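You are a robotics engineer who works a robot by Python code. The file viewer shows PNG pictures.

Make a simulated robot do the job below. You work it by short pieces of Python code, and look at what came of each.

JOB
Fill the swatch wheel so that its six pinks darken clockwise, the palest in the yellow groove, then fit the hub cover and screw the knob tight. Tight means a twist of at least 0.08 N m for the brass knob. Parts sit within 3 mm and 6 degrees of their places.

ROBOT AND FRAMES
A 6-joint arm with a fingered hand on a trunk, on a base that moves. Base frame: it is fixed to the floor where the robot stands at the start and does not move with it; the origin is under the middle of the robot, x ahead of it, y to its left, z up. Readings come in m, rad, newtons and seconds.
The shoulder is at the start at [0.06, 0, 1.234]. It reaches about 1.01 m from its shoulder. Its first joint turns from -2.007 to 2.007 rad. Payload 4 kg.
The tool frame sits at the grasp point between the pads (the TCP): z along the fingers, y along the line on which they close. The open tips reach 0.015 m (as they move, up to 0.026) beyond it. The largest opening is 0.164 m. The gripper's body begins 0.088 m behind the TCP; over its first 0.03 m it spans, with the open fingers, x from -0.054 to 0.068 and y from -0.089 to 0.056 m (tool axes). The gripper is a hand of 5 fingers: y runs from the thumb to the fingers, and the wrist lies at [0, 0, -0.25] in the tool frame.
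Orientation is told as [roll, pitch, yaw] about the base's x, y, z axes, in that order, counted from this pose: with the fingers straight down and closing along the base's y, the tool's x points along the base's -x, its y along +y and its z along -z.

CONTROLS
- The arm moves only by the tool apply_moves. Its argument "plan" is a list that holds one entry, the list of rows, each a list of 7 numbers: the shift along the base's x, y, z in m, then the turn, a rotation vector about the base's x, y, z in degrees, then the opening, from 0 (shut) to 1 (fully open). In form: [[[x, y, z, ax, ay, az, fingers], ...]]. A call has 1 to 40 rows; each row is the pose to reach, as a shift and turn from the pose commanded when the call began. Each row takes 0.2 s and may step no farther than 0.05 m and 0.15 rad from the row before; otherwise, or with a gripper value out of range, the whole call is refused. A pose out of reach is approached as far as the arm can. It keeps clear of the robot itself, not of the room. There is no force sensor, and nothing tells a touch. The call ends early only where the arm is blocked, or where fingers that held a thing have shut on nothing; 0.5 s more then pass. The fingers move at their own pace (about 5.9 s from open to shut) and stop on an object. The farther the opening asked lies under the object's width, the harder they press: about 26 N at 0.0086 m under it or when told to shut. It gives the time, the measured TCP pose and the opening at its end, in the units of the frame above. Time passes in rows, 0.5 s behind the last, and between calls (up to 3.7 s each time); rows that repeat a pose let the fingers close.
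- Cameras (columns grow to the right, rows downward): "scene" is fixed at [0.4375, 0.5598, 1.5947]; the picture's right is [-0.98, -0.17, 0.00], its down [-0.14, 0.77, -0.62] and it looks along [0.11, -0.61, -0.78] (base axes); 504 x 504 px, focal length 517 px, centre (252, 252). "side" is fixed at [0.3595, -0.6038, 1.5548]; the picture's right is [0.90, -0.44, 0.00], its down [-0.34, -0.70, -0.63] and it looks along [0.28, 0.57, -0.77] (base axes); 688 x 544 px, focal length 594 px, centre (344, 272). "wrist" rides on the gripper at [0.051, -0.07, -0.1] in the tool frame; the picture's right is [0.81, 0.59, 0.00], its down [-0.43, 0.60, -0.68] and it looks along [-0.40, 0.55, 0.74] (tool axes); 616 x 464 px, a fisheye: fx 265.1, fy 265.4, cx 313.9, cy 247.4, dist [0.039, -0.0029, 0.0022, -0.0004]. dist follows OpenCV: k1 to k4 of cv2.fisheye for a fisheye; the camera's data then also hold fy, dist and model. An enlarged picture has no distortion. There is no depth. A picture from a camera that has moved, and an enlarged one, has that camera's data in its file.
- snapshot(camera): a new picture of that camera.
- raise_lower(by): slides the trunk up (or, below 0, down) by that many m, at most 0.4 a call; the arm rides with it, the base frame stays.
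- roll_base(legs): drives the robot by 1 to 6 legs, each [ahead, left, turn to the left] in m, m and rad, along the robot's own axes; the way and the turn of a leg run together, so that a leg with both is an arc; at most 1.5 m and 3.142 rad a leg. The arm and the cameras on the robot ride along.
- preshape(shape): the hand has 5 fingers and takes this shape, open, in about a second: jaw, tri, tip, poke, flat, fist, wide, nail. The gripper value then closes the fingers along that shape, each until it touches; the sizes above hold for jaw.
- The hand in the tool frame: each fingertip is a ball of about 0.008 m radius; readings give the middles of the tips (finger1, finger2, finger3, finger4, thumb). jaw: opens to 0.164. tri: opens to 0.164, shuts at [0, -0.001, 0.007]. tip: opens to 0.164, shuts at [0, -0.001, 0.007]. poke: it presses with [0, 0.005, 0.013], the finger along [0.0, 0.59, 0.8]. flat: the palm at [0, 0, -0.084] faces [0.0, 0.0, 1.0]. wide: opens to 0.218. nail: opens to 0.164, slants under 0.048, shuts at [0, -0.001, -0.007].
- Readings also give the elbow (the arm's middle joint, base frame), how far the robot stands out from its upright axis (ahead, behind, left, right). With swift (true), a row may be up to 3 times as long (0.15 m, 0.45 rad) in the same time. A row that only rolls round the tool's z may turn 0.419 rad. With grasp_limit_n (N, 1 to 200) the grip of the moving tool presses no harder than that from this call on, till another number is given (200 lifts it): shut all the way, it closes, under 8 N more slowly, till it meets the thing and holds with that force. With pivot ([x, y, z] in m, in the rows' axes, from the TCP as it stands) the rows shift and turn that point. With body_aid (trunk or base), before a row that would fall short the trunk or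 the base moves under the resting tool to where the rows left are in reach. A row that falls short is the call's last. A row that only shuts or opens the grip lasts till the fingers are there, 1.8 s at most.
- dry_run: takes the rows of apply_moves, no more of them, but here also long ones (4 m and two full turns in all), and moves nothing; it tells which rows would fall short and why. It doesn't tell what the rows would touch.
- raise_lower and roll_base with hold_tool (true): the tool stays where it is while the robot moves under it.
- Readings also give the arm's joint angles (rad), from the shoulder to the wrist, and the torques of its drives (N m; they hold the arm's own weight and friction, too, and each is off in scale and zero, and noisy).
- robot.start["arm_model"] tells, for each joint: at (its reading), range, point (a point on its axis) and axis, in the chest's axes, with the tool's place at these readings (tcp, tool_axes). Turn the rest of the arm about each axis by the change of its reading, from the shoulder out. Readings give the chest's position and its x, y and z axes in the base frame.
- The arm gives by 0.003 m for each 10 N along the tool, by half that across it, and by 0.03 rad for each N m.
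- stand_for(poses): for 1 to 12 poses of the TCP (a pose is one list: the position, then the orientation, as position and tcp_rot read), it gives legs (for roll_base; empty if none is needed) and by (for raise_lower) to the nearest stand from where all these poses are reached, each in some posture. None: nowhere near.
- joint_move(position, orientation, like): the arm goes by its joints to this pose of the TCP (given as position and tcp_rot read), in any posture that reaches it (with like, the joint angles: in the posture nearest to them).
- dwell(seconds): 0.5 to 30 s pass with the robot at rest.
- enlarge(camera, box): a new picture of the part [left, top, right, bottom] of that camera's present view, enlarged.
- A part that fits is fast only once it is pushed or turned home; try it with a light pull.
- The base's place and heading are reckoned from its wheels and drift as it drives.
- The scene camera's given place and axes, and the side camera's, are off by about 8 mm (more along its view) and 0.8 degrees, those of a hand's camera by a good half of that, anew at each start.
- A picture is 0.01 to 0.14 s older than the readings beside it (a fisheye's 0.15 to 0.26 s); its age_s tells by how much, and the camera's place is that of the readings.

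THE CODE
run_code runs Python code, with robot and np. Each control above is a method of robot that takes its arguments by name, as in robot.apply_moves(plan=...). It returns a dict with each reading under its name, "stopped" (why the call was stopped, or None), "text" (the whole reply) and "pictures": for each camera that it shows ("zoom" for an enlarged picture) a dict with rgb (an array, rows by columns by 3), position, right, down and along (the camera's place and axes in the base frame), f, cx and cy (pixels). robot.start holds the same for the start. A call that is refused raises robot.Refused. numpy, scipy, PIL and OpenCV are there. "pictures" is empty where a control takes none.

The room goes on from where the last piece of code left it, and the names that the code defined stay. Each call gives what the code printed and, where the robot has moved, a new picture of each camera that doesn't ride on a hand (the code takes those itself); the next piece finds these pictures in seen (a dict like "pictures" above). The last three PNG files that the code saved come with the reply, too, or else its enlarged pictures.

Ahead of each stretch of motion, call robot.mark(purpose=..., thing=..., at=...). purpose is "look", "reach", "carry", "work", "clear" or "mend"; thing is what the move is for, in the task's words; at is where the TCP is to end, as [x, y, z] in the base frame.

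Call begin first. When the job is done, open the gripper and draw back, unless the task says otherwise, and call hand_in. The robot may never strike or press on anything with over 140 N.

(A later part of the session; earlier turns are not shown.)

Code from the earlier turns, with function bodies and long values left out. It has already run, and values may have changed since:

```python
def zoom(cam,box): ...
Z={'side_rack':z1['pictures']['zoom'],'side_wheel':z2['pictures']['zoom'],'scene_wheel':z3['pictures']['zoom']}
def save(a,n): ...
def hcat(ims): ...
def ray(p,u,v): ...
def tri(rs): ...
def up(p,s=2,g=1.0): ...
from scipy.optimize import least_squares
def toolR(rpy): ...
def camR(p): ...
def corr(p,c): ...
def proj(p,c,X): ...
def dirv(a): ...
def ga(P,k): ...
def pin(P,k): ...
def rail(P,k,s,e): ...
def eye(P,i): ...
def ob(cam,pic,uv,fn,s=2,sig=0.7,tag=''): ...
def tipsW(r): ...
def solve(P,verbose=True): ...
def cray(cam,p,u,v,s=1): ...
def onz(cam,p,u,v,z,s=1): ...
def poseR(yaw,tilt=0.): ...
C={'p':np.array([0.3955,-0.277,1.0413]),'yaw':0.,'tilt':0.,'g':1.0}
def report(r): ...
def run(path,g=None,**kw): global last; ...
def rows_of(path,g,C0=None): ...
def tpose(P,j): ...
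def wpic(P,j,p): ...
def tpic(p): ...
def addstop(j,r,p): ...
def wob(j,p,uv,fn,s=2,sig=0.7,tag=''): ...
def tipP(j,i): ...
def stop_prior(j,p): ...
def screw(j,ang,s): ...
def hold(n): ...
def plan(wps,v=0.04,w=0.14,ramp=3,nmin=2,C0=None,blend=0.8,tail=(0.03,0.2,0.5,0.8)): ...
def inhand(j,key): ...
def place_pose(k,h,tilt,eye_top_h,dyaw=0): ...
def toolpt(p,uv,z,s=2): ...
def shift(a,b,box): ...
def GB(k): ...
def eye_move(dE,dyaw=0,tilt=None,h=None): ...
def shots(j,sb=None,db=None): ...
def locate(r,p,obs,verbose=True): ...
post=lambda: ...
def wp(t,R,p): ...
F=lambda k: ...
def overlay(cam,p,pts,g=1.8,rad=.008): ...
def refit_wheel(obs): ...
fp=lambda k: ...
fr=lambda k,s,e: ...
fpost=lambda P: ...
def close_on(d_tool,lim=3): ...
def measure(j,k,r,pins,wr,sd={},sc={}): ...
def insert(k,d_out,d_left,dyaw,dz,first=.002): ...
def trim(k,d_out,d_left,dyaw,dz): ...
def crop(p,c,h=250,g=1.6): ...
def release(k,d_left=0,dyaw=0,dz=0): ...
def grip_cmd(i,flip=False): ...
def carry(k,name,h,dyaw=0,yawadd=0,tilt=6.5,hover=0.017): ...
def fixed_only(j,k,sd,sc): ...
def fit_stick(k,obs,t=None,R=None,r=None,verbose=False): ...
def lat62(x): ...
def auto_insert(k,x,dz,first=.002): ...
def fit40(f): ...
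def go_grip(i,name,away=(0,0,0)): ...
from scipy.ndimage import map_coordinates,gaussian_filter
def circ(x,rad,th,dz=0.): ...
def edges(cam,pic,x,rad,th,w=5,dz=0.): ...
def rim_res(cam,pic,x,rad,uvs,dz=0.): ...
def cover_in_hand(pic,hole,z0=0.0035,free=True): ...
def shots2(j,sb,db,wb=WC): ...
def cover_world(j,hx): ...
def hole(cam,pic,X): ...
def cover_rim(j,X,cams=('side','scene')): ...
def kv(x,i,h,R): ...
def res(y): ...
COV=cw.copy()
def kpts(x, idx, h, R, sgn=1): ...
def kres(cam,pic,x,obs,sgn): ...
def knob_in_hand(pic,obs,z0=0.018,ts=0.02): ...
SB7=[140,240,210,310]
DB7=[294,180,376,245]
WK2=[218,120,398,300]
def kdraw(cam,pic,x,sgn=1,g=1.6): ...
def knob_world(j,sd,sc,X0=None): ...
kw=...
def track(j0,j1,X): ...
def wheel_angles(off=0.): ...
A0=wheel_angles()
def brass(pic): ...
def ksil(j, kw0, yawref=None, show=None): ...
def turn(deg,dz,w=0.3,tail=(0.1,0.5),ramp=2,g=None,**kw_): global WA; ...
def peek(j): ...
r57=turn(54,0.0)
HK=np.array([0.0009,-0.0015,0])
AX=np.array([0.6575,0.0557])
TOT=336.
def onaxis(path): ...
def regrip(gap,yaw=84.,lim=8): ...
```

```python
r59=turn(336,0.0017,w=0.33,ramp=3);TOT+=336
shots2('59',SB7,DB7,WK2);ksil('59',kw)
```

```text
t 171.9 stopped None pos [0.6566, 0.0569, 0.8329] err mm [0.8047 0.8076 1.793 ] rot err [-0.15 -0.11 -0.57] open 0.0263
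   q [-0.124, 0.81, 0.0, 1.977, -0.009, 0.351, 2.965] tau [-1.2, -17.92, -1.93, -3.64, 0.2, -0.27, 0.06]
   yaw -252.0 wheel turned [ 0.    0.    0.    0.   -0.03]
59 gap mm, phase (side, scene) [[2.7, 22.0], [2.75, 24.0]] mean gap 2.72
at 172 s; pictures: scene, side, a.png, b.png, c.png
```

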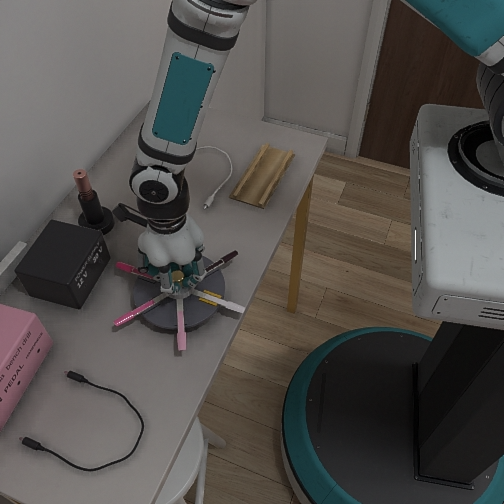

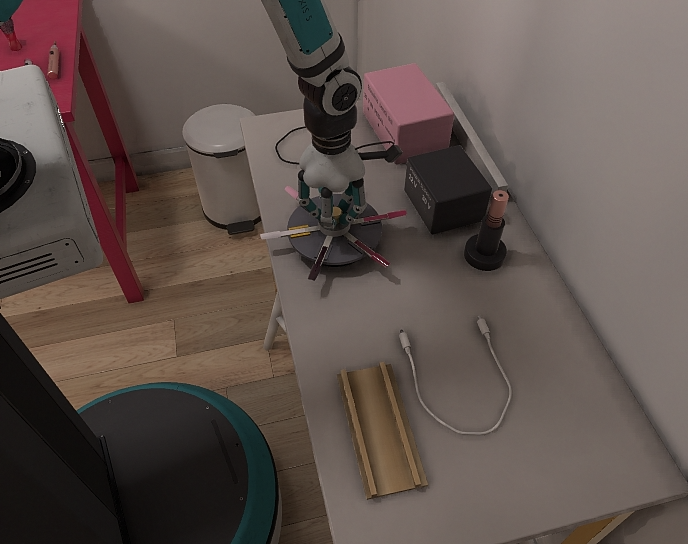

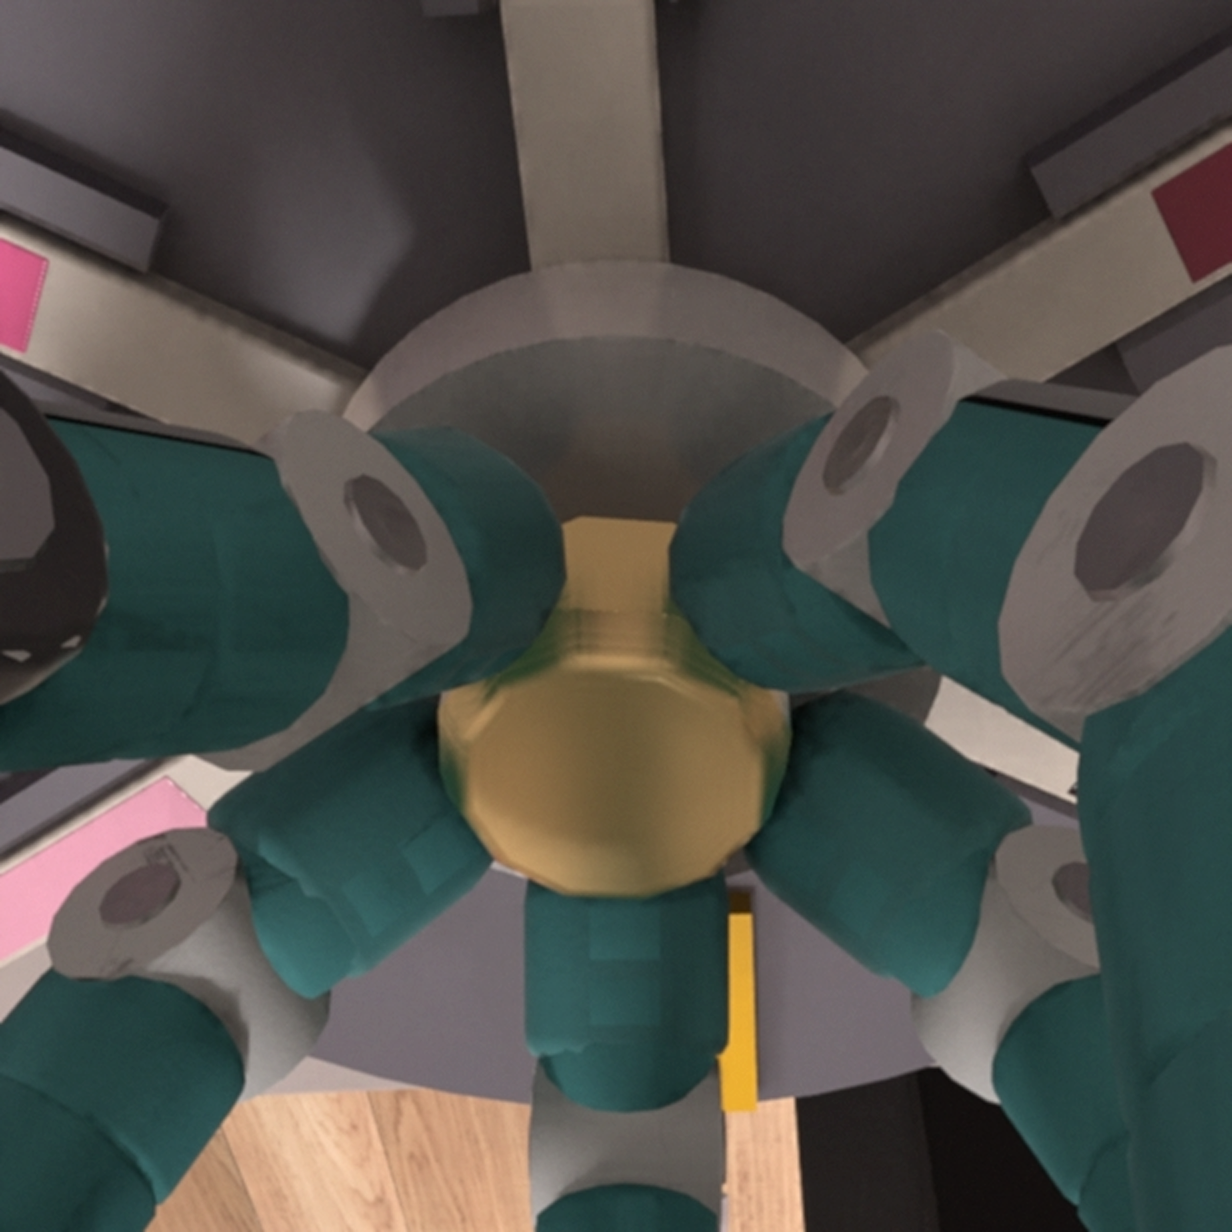

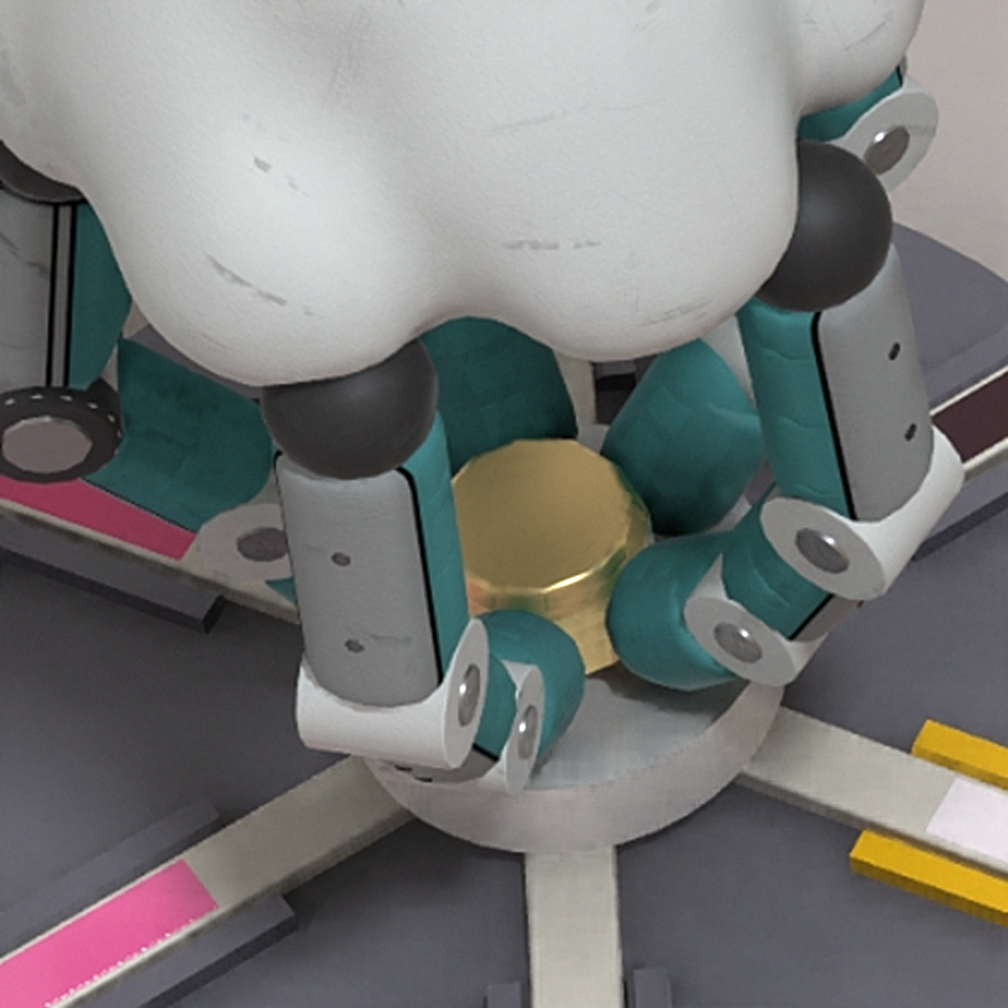

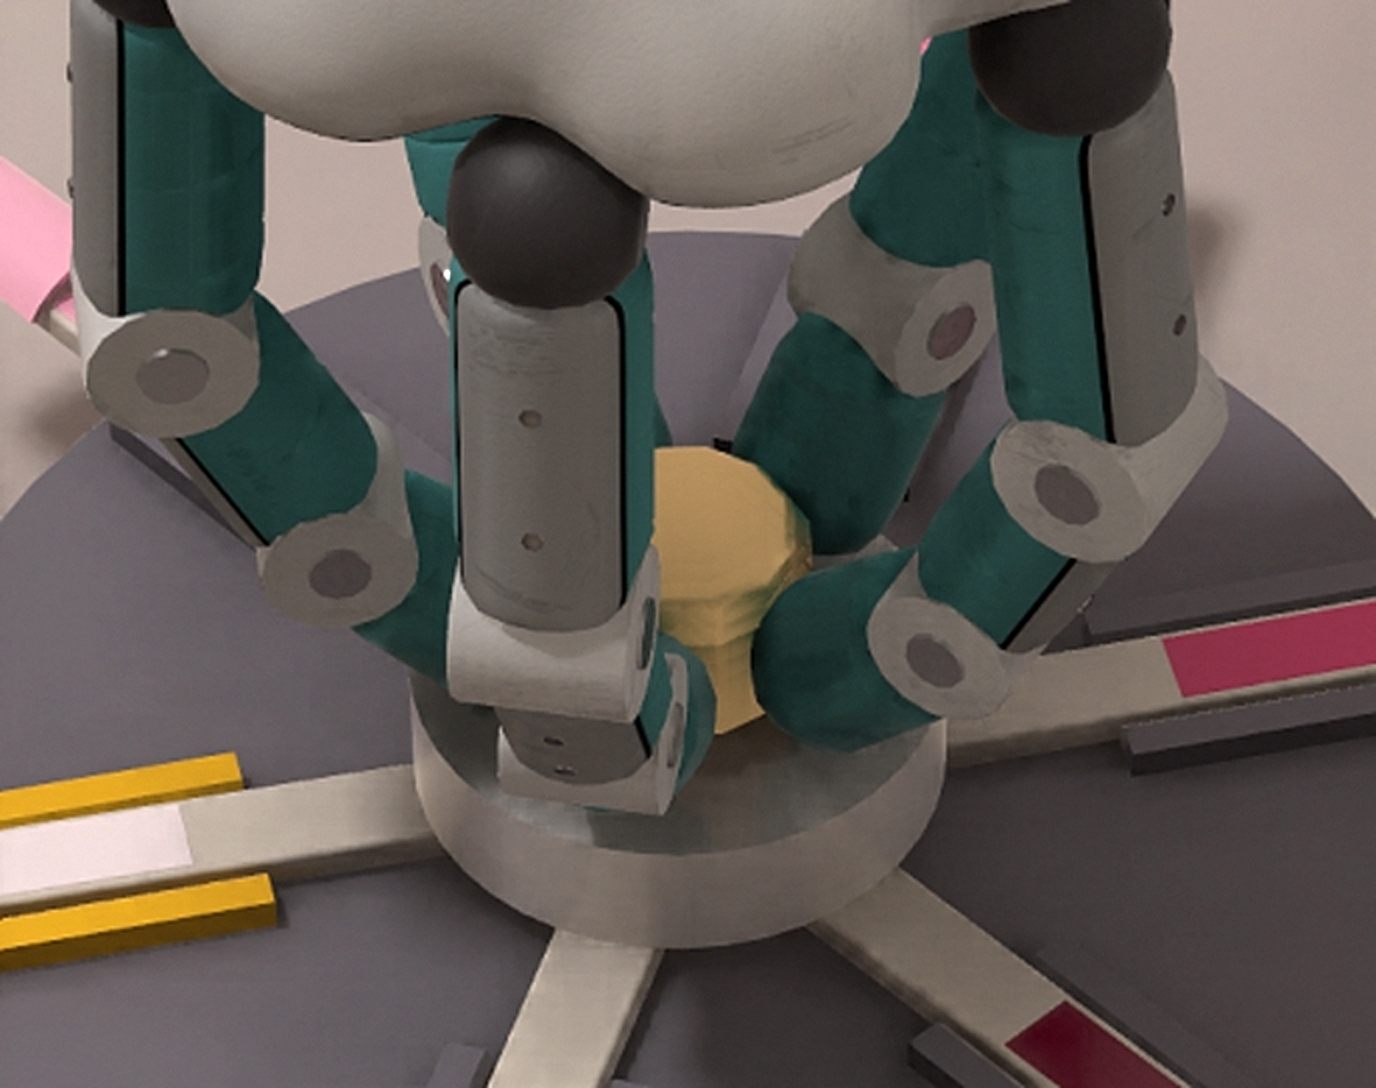

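```python
HK=np.array([0.0007,-0.0012,0]);AX=np.array([0.6578,0.0563])
r60=regrip(0.0026);peek('60')
r61=turn(336,0.0017,w=0.33,ramp=3);TOT+=336
shots2('61',SB7,DB7,WK2);ksil('61',kw)
```

```text
t 172.7 stopped None pos [0.6563, 0.0579, 0.8324] err mm [ 0.5047  1.8076 -0.207 ] rot err [ 0.18 -0.   -0.46] open 0.0296
   q [-0.122, 0.81, 0.0, 1.977, 0.012, 0.353, 2.944] tau [0.07, -19.89, -1.91, -3.99, 0.22, -0.01, 0.01]
t 179.3 stopped None pos [0.6572, 0.0592, 0.833] err mm [0.5203 2.0784 0.893 ] rot err [-0.05  0.06 -0.35] open 0.0234
   q [-0.126, 0.81, 0.0, 1.972, -0.003, 0.361, -2.906] tau [0.74, -18.29, -1.93, -4.19, 0.15, -0.18, 0.02]
   wheel turned [ 0.    0.   -0.05  0.   -0.03] [[0.0186, -0.0054, 0.0073], [0.0094, 0.0156, 0.0062], [-0.0101, 0.0141, 0.0056], [-0.0165, -0.006, 0.0059], [0.0002, -0.0203, 0.0061]]
60 gap mm, phase (side, scene) [[2.65, 20.0], [2.8, 22.0]] mean gap 2.72
t 184.0 stopped None pos [0.657, 0.0577, 0.8325] err mm [0.5576 1.1051 2.093 ] rot err [-0.11 -0.03 -0.51] open 0.0245
   q [-0.126, 0.813, 0.0, 1.974, -0.003, 0.353, 2.964] tau [-0.59, -17.55, -1.84, -3.76, 0.09, -0.28, 0.09]
   yaw -252.0 wheel turned [ 0.    0.   -0.05  0.    0.  ]
61 gap mm, phase (side, scene) [[1.75, 14.0], [1.8, 16.0]] mean gap 1.77
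at 184 s; pictures: scene, side, a.png, b.png, c.png
```

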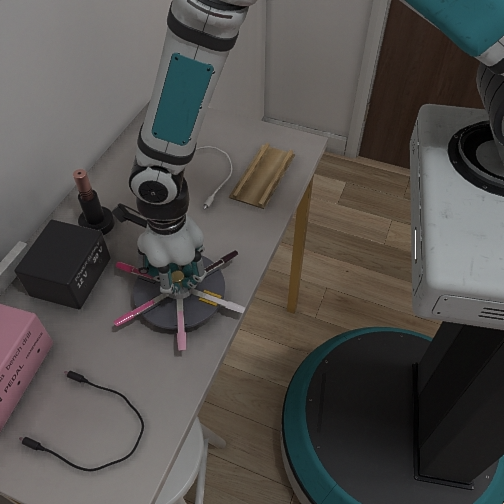

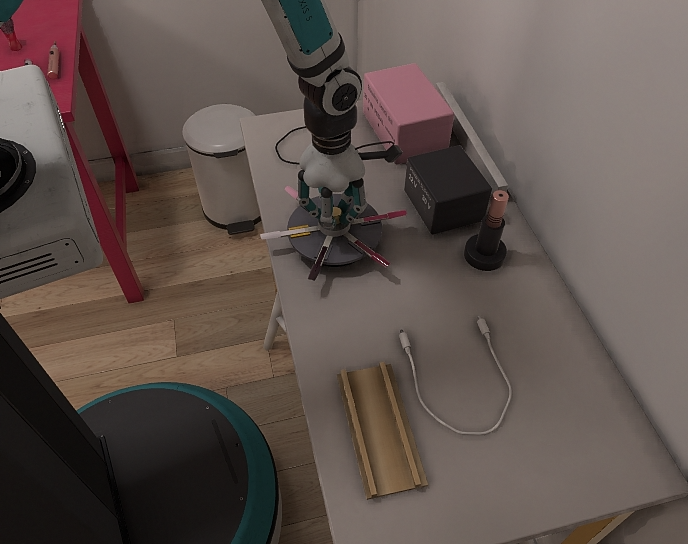

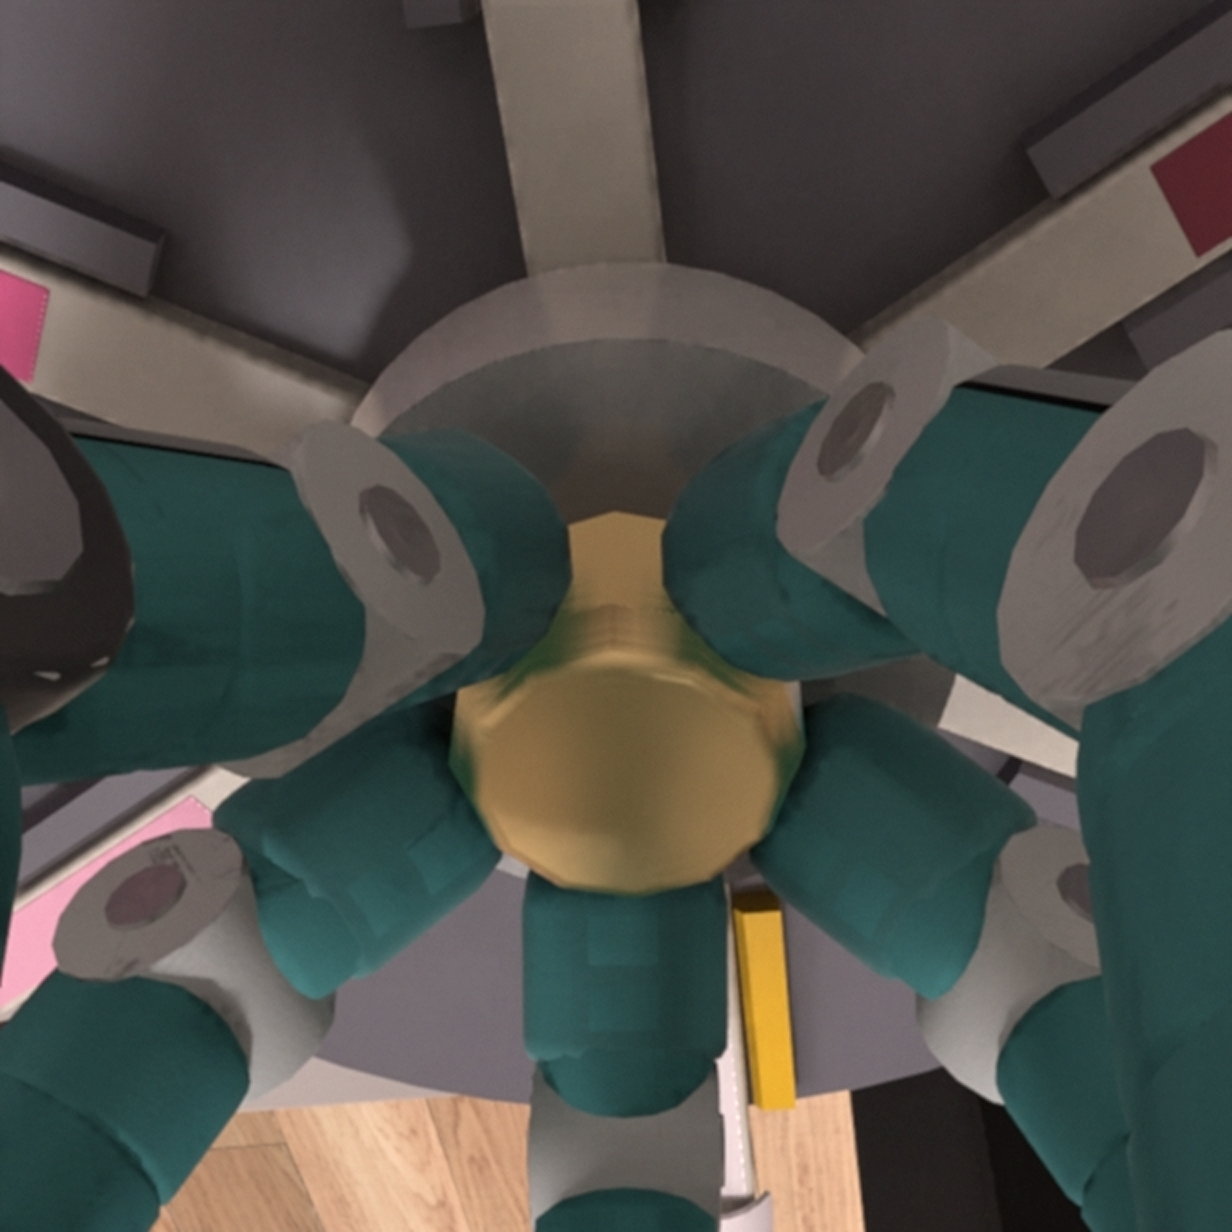

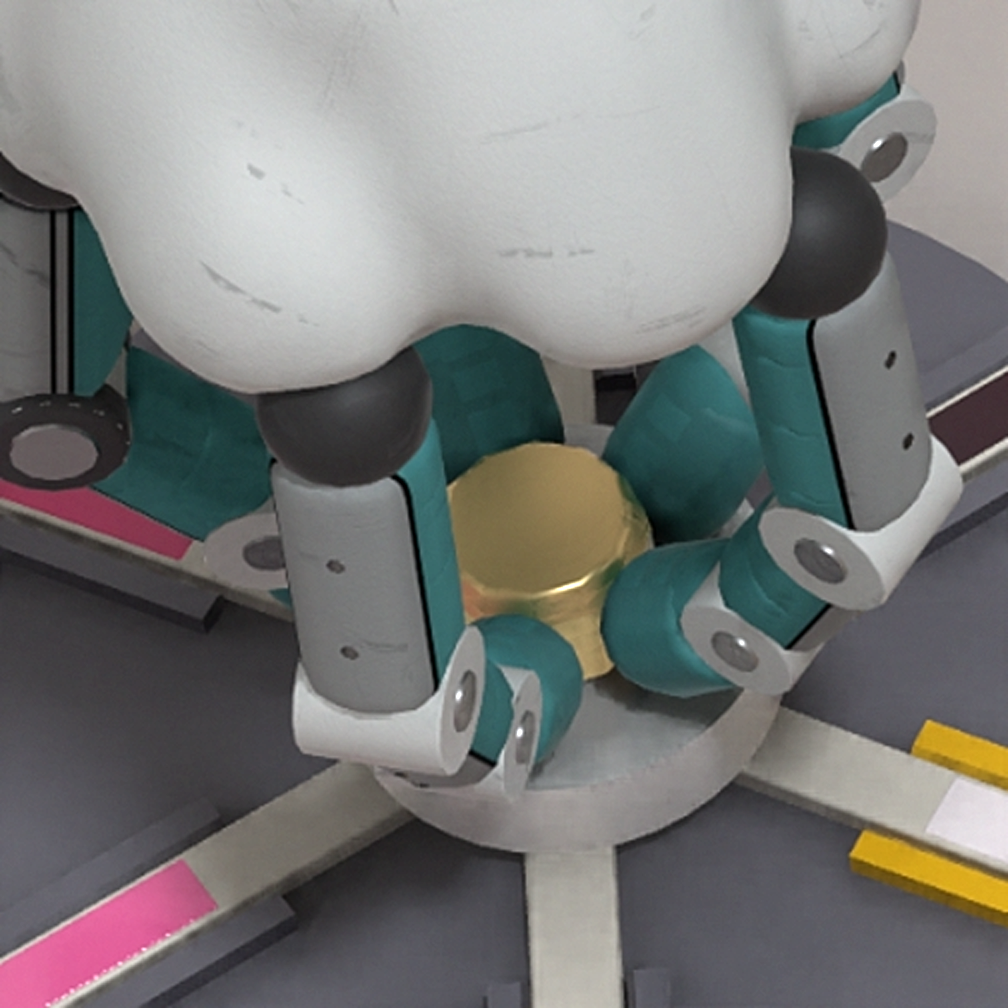

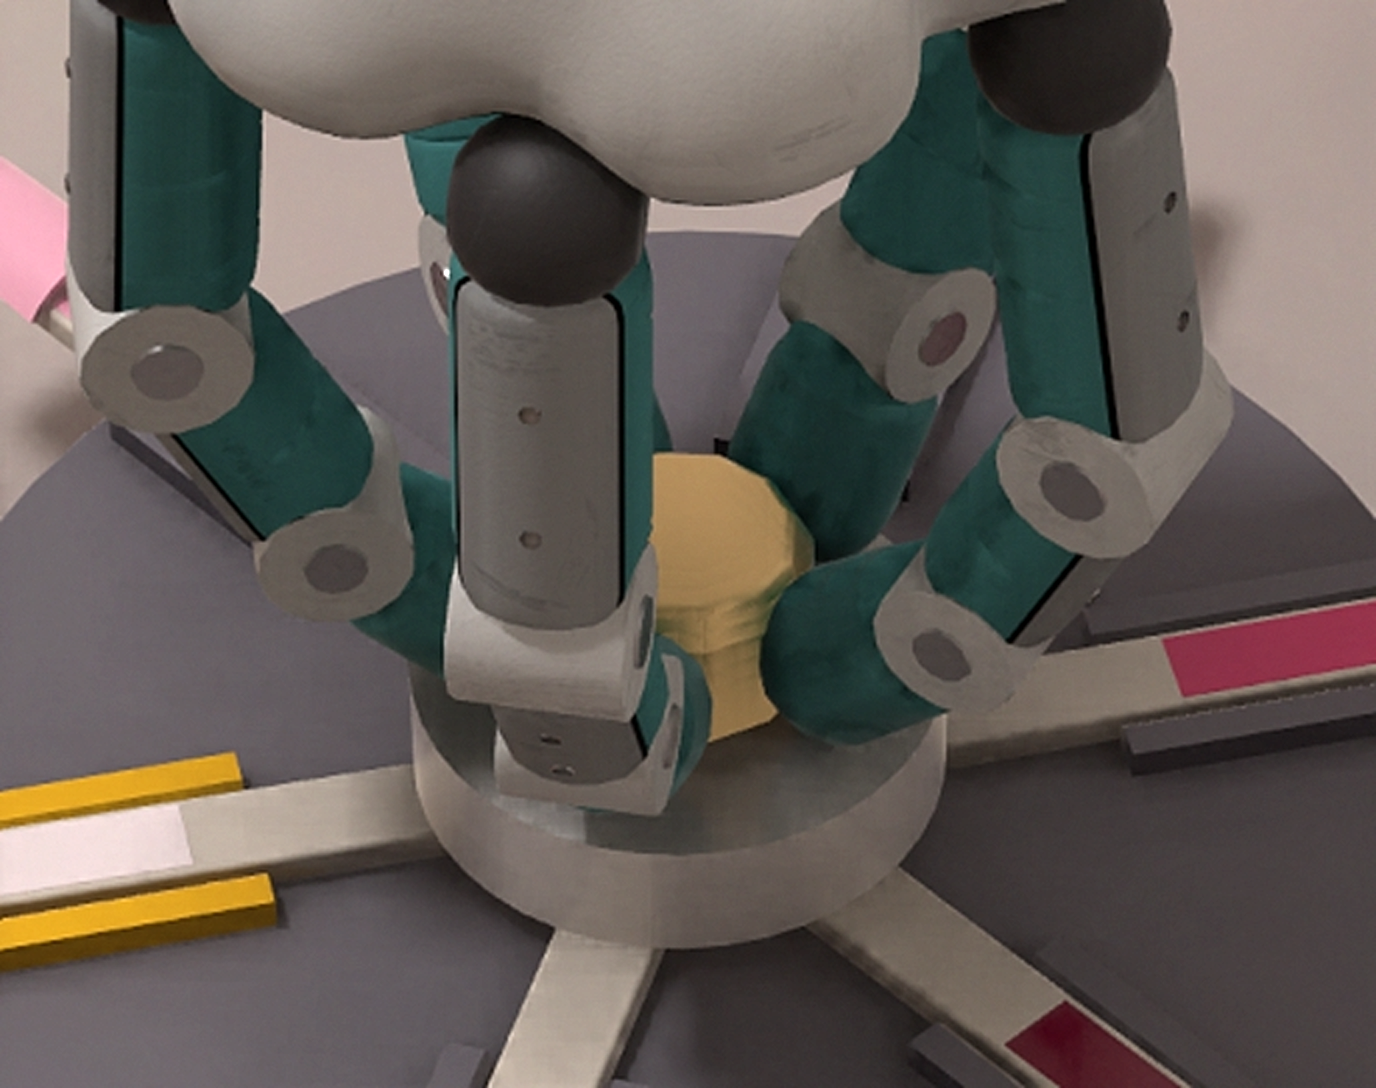

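```python
r62=regrip(0.0018);g0=np.mean([o[0] for o in peek('62')])
r63=turn(210,0.0013,w=0.33,ramp=3);TOT+=210;g1=np.mean([o[0] for o in peek('63')])
if np.abs(np.median(WA))<0.5 and r63['joint torques'][6]<0.18:
    r64=turn(126,0.0004,w=0.3,ramp=2);TOT+=126
shots2('64',SB7,DB7,WK2);ksil('64',kw)
```

```text
t 184.9 stopped None pos [0.657, 0.0573, 0.8329] err mm [0.5576 0.7051 0.993 ] rot err [-0.22 -0.07 -0.34] open 0.0299
   q [-0.126, 0.81, 0.0, 1.976, -0.007, 0.353, 2.962] tau [0.34, -20.15, -1.98, -4.15, 0.01, 0.05, 0.0]
t 191.6 stopped None pos [0.657, 0.0575, 0.8328] err mm [0.3203 0.3784 1.493 ] rot err [-0.13 -0.1  -0.58] open 0.0252
   q [-0.126, 0.812, 0.0, 1.976, -0.003, 0.351, -2.902] tau [-0.98, -18.58, -1.9, -4.4, 0.17, -0.11, 0.1]
   wheel turned [ 0.    0.   -0.1   0.   -0.03] [[0.0191, -0.0062, 0.0063], [0.01, 0.0149, 0.0061], [-0.01, 0.0137, 0.0056], [-0.0171, -0.0047, 0.0056], [0.0, -0.021, 0.007]]
62 gap mm, phase (side, scene) [[1.7, 13.0], [1.8, 14.0]] mean gap 1.75
t 194.9 stopped None pos [0.6603, 0.0572, 0.8317] err mm [1.9406 2.1717 1.693 ] rot err [-0.2   0.22 -0.57] open 0.025
   q [-0.12, 0.819, 0.0, 1.96, -0.003, 0.365, 0.763] tau [0.35, -18.84, -1.77, -4.16, -0.05, -0.19, 0.12]
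   yaw -126.0 wheel turned [-0.03  0.    0.    0.   -0.03]
63 gap mm, phase (side, scene) [[1.15, 14.0], [1.2, 15.0]] mean gap 1.17
t 197.2 stopped None pos [0.6582, 0.0572, 0.8301] err mm [1.7576 0.6051 0.493 ] rot err [-0.24 -0.38 -0.45] open 0.0257
   q [-0.124, 0.815, 0.0, 1.974, -0.01, 0.346, 2.965] tau [-1.3, -17.93, -1.86, -4.03, 0.28, 0.08, 0.06]
   yaw -252.0 wheel turned [ 0.    0.    0.    0.   -0.03]
64 gap mm, phase (side, scene) [[0.85, 10.0], [0.9, 9.0]] mean gap 0.87
at 197 s; pictures: scene, side, a.png, b.png, c.png
```

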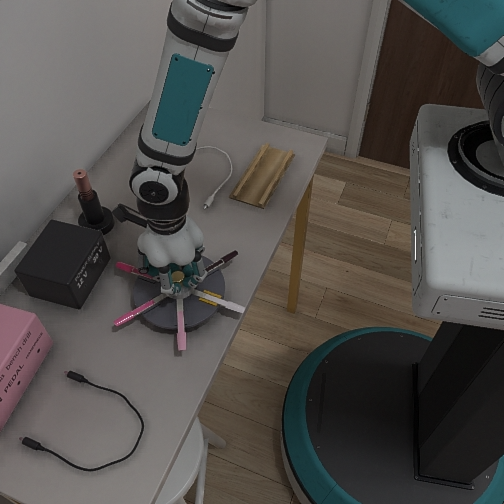

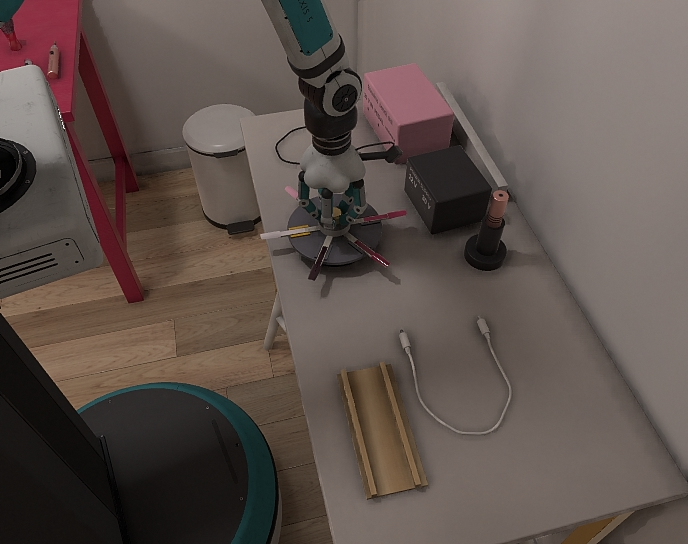

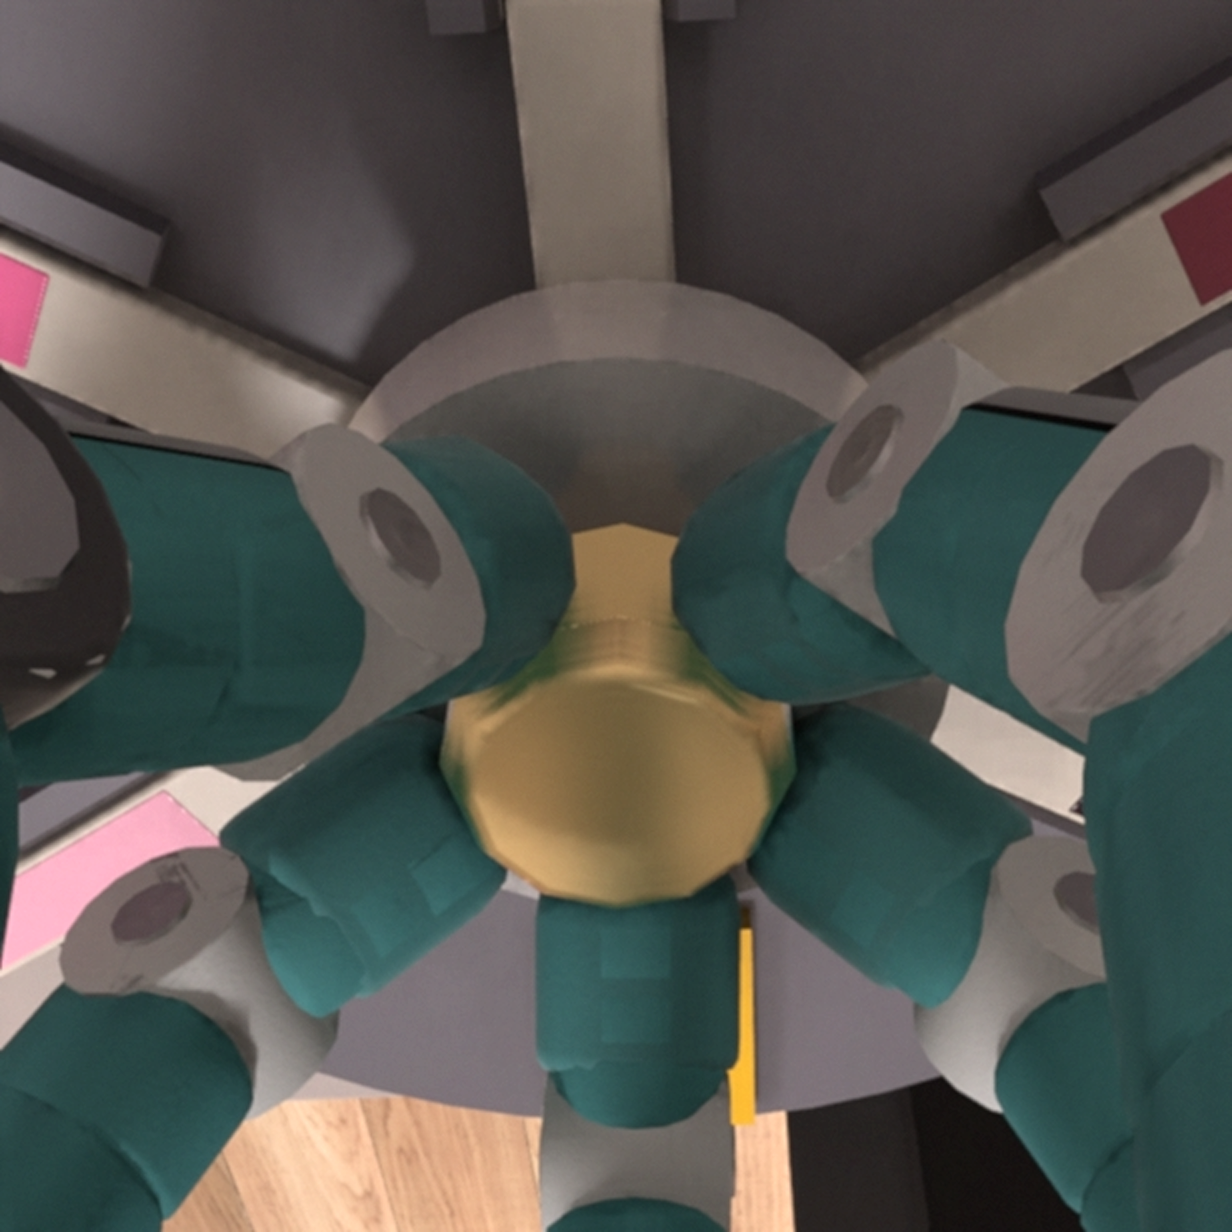

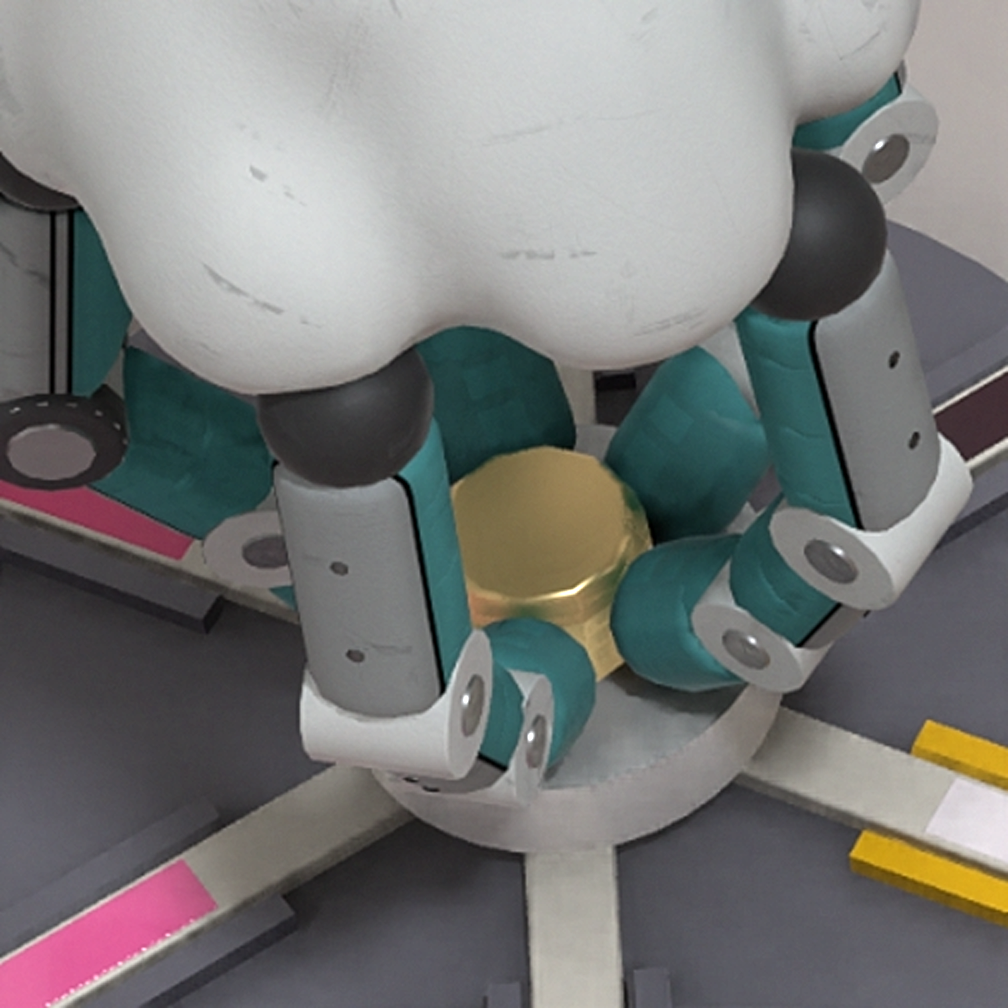

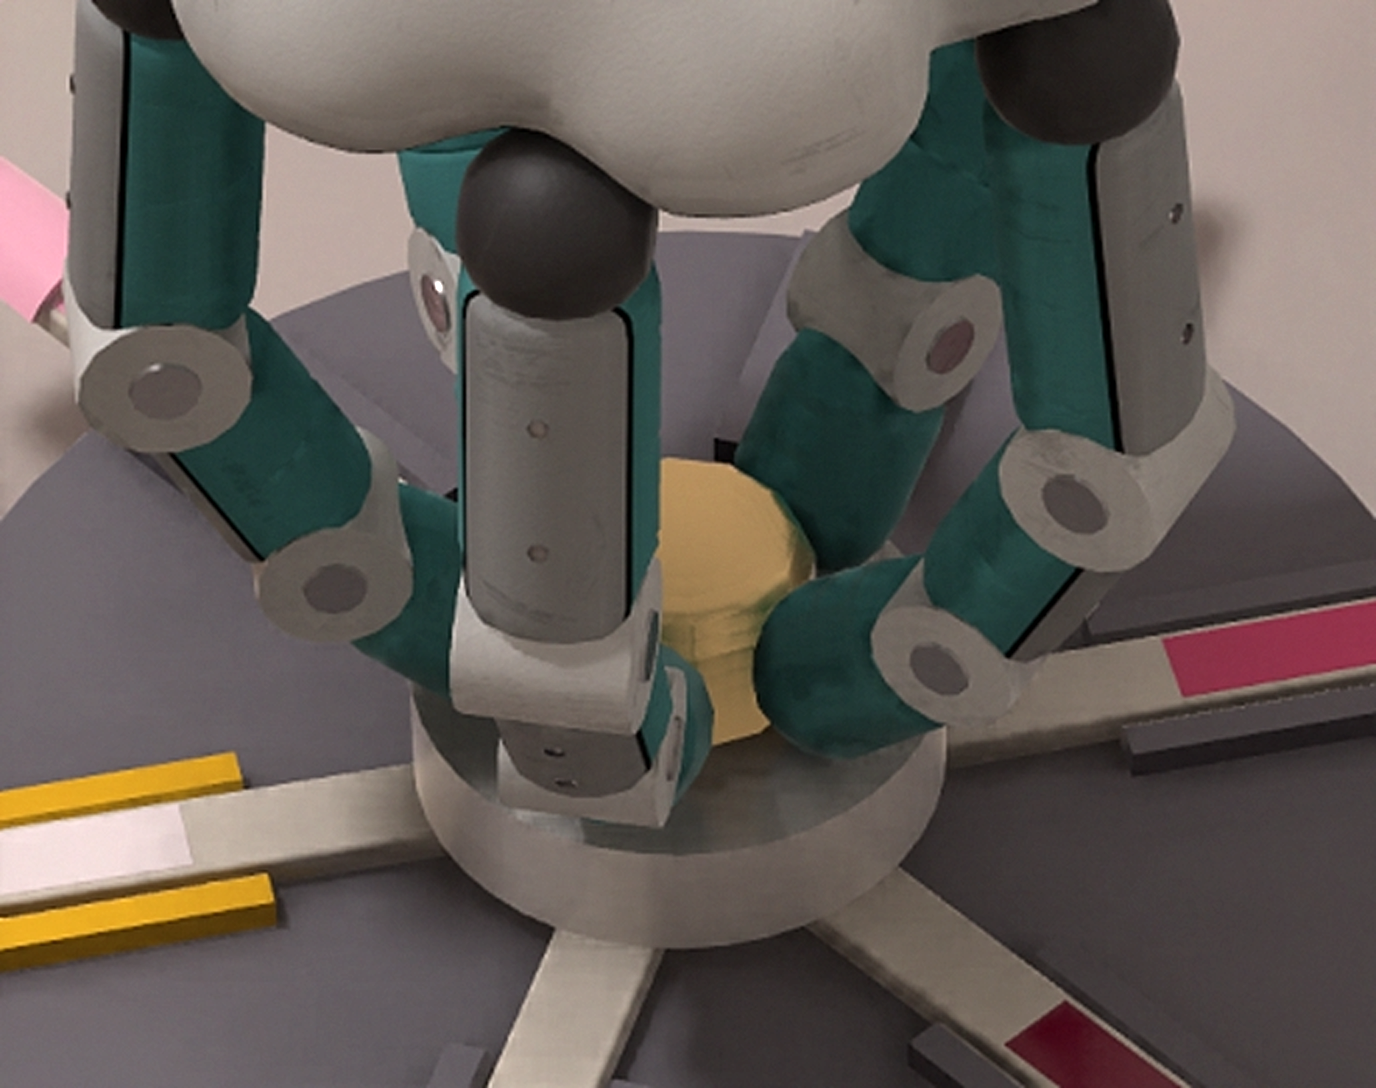

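```python
def wphase(pic):
    im=gaussian_filter(pic['rgb'].astype(float),(0.7,0.7,0));g=im[...,0]-0.8*im[...,2];pts=[]
    for a in np.radians(np.arange(25,156,2)):
        rr=np.arange(45,95,.1);u=310+rr*np.cos(a);v=385+rr*np.sin(a);val=map_coordinates(g,[v-.5,u-.5],order=3);i=np.gradient(val).argmin();pts.append(toolpt(pic,(u[i]*2,v[i]*2),0.0)[:2])
    pts=np.array(pts)
    def f(y):
        d=pts-y[:2];a=np.arctan2(d[:,1],d[:,0]);return (np.hypot(*d.T)*np.cos((a-y[2])%np.radians(30)-np.radians(15))-y[3])*1000
    s=min((least_squares(f,[0,-.001,np.radians(a),.012],loss='soft_l1',f_scale=.05,x_scale=[.001,.001,.1,.001]) for a in range(0,30,5)),key=lambda s:s.cost)
    return round(float(np.degrees(s.x[2])%30),1)
print([(j,wphase(Z['w'+j])) for j in ('52','54','55','56','57','58','59','61','64')])
AX=np.array([0.6578,0.0566])
r65=regrip(0.0011,lim=16);peek('65');Z['w65']=zoom('wrist',WK2);ph0=wphase(Z['w65']);print('phase in hand',ph0)
r66=turn(90,0.0010,w=0.25,ramp=3);TOT+=90
shots2('66',SB7,DB7,WK2);ksil('66',kw);print('phase in hand',wphase(Z['w66']))
```

```text
[('52', 21.4), ('54', 20.4), ('55', 21.1), ('56', 20.0), ('57', 20.7), ('58', 25.8), ('59', 27.1), ('61', 2.7), ('64', 6.5)]
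t 198.0 stopped None pos [0.6562, 0.0584, 0.8312] err mm [-0.2424  1.8051  0.093 ] rot err [ 0.18 -0.18 -0.57] open 0.0301
   q [-0.124, 0.812, 0.0, 1.977, 0.01, 0.347, 2.948] tau [-1.11, -18.86, -1.9, -3.66, 0.32, 0.07, 0.02]
t 204.7 stopped None pos [0.6574, 0.0594, 0.8311] err mm [0.7203 1.9784 0.493 ] rot err [ 0.03 -0.29 -0.41] open 0.0238
   q [-0.127, 0.813, 0.0, 1.974, 0.005, 0.347, -2.909] tau [-0.71, -19.16, -1.96, -4.47, 0.04, -0.31, 0.1]
   wheel turned [ 0.    0.   -0.05  0.   -0.03] [[0.0189, -0.006, 0.0058], [0.01, 0.0153, 0.0075], [-0.0082, 0.0126, 0.0054], [-0.0161, -0.0049, 0.0057], [0.0001, -0.0201, 0.006]]
65 gap mm, phase (side, scene) [[0.75, 7.0], [0.85, 8.0]] mean gap 0.8
phase in hand 15.2
t 206.8 stopped None pos [0.6617, 0.0582, 0.8309] err mm [3.0784 0.4797 1.293 ] rot err [-0.45  0.11 -0.13] open 0.0237
   q [-0.127, 0.82, 0.0, 1.958, -0.014, 0.365, -1.325] tau [0.15, -18.59, -1.98, -2.78, 0.44, 0.48, 0.16]
   yaw -6.0 wheel turned [-0.05 -0.05 -0.05  0.   -0.03]
66 gap mm, phase (side, scene) [[0.55, 15.0], [-2.0, 5.0]] mean gap -0.73
phase in hand 11.0
at 207 s; pictures: scene, side, a.png, b.png, c.png
```

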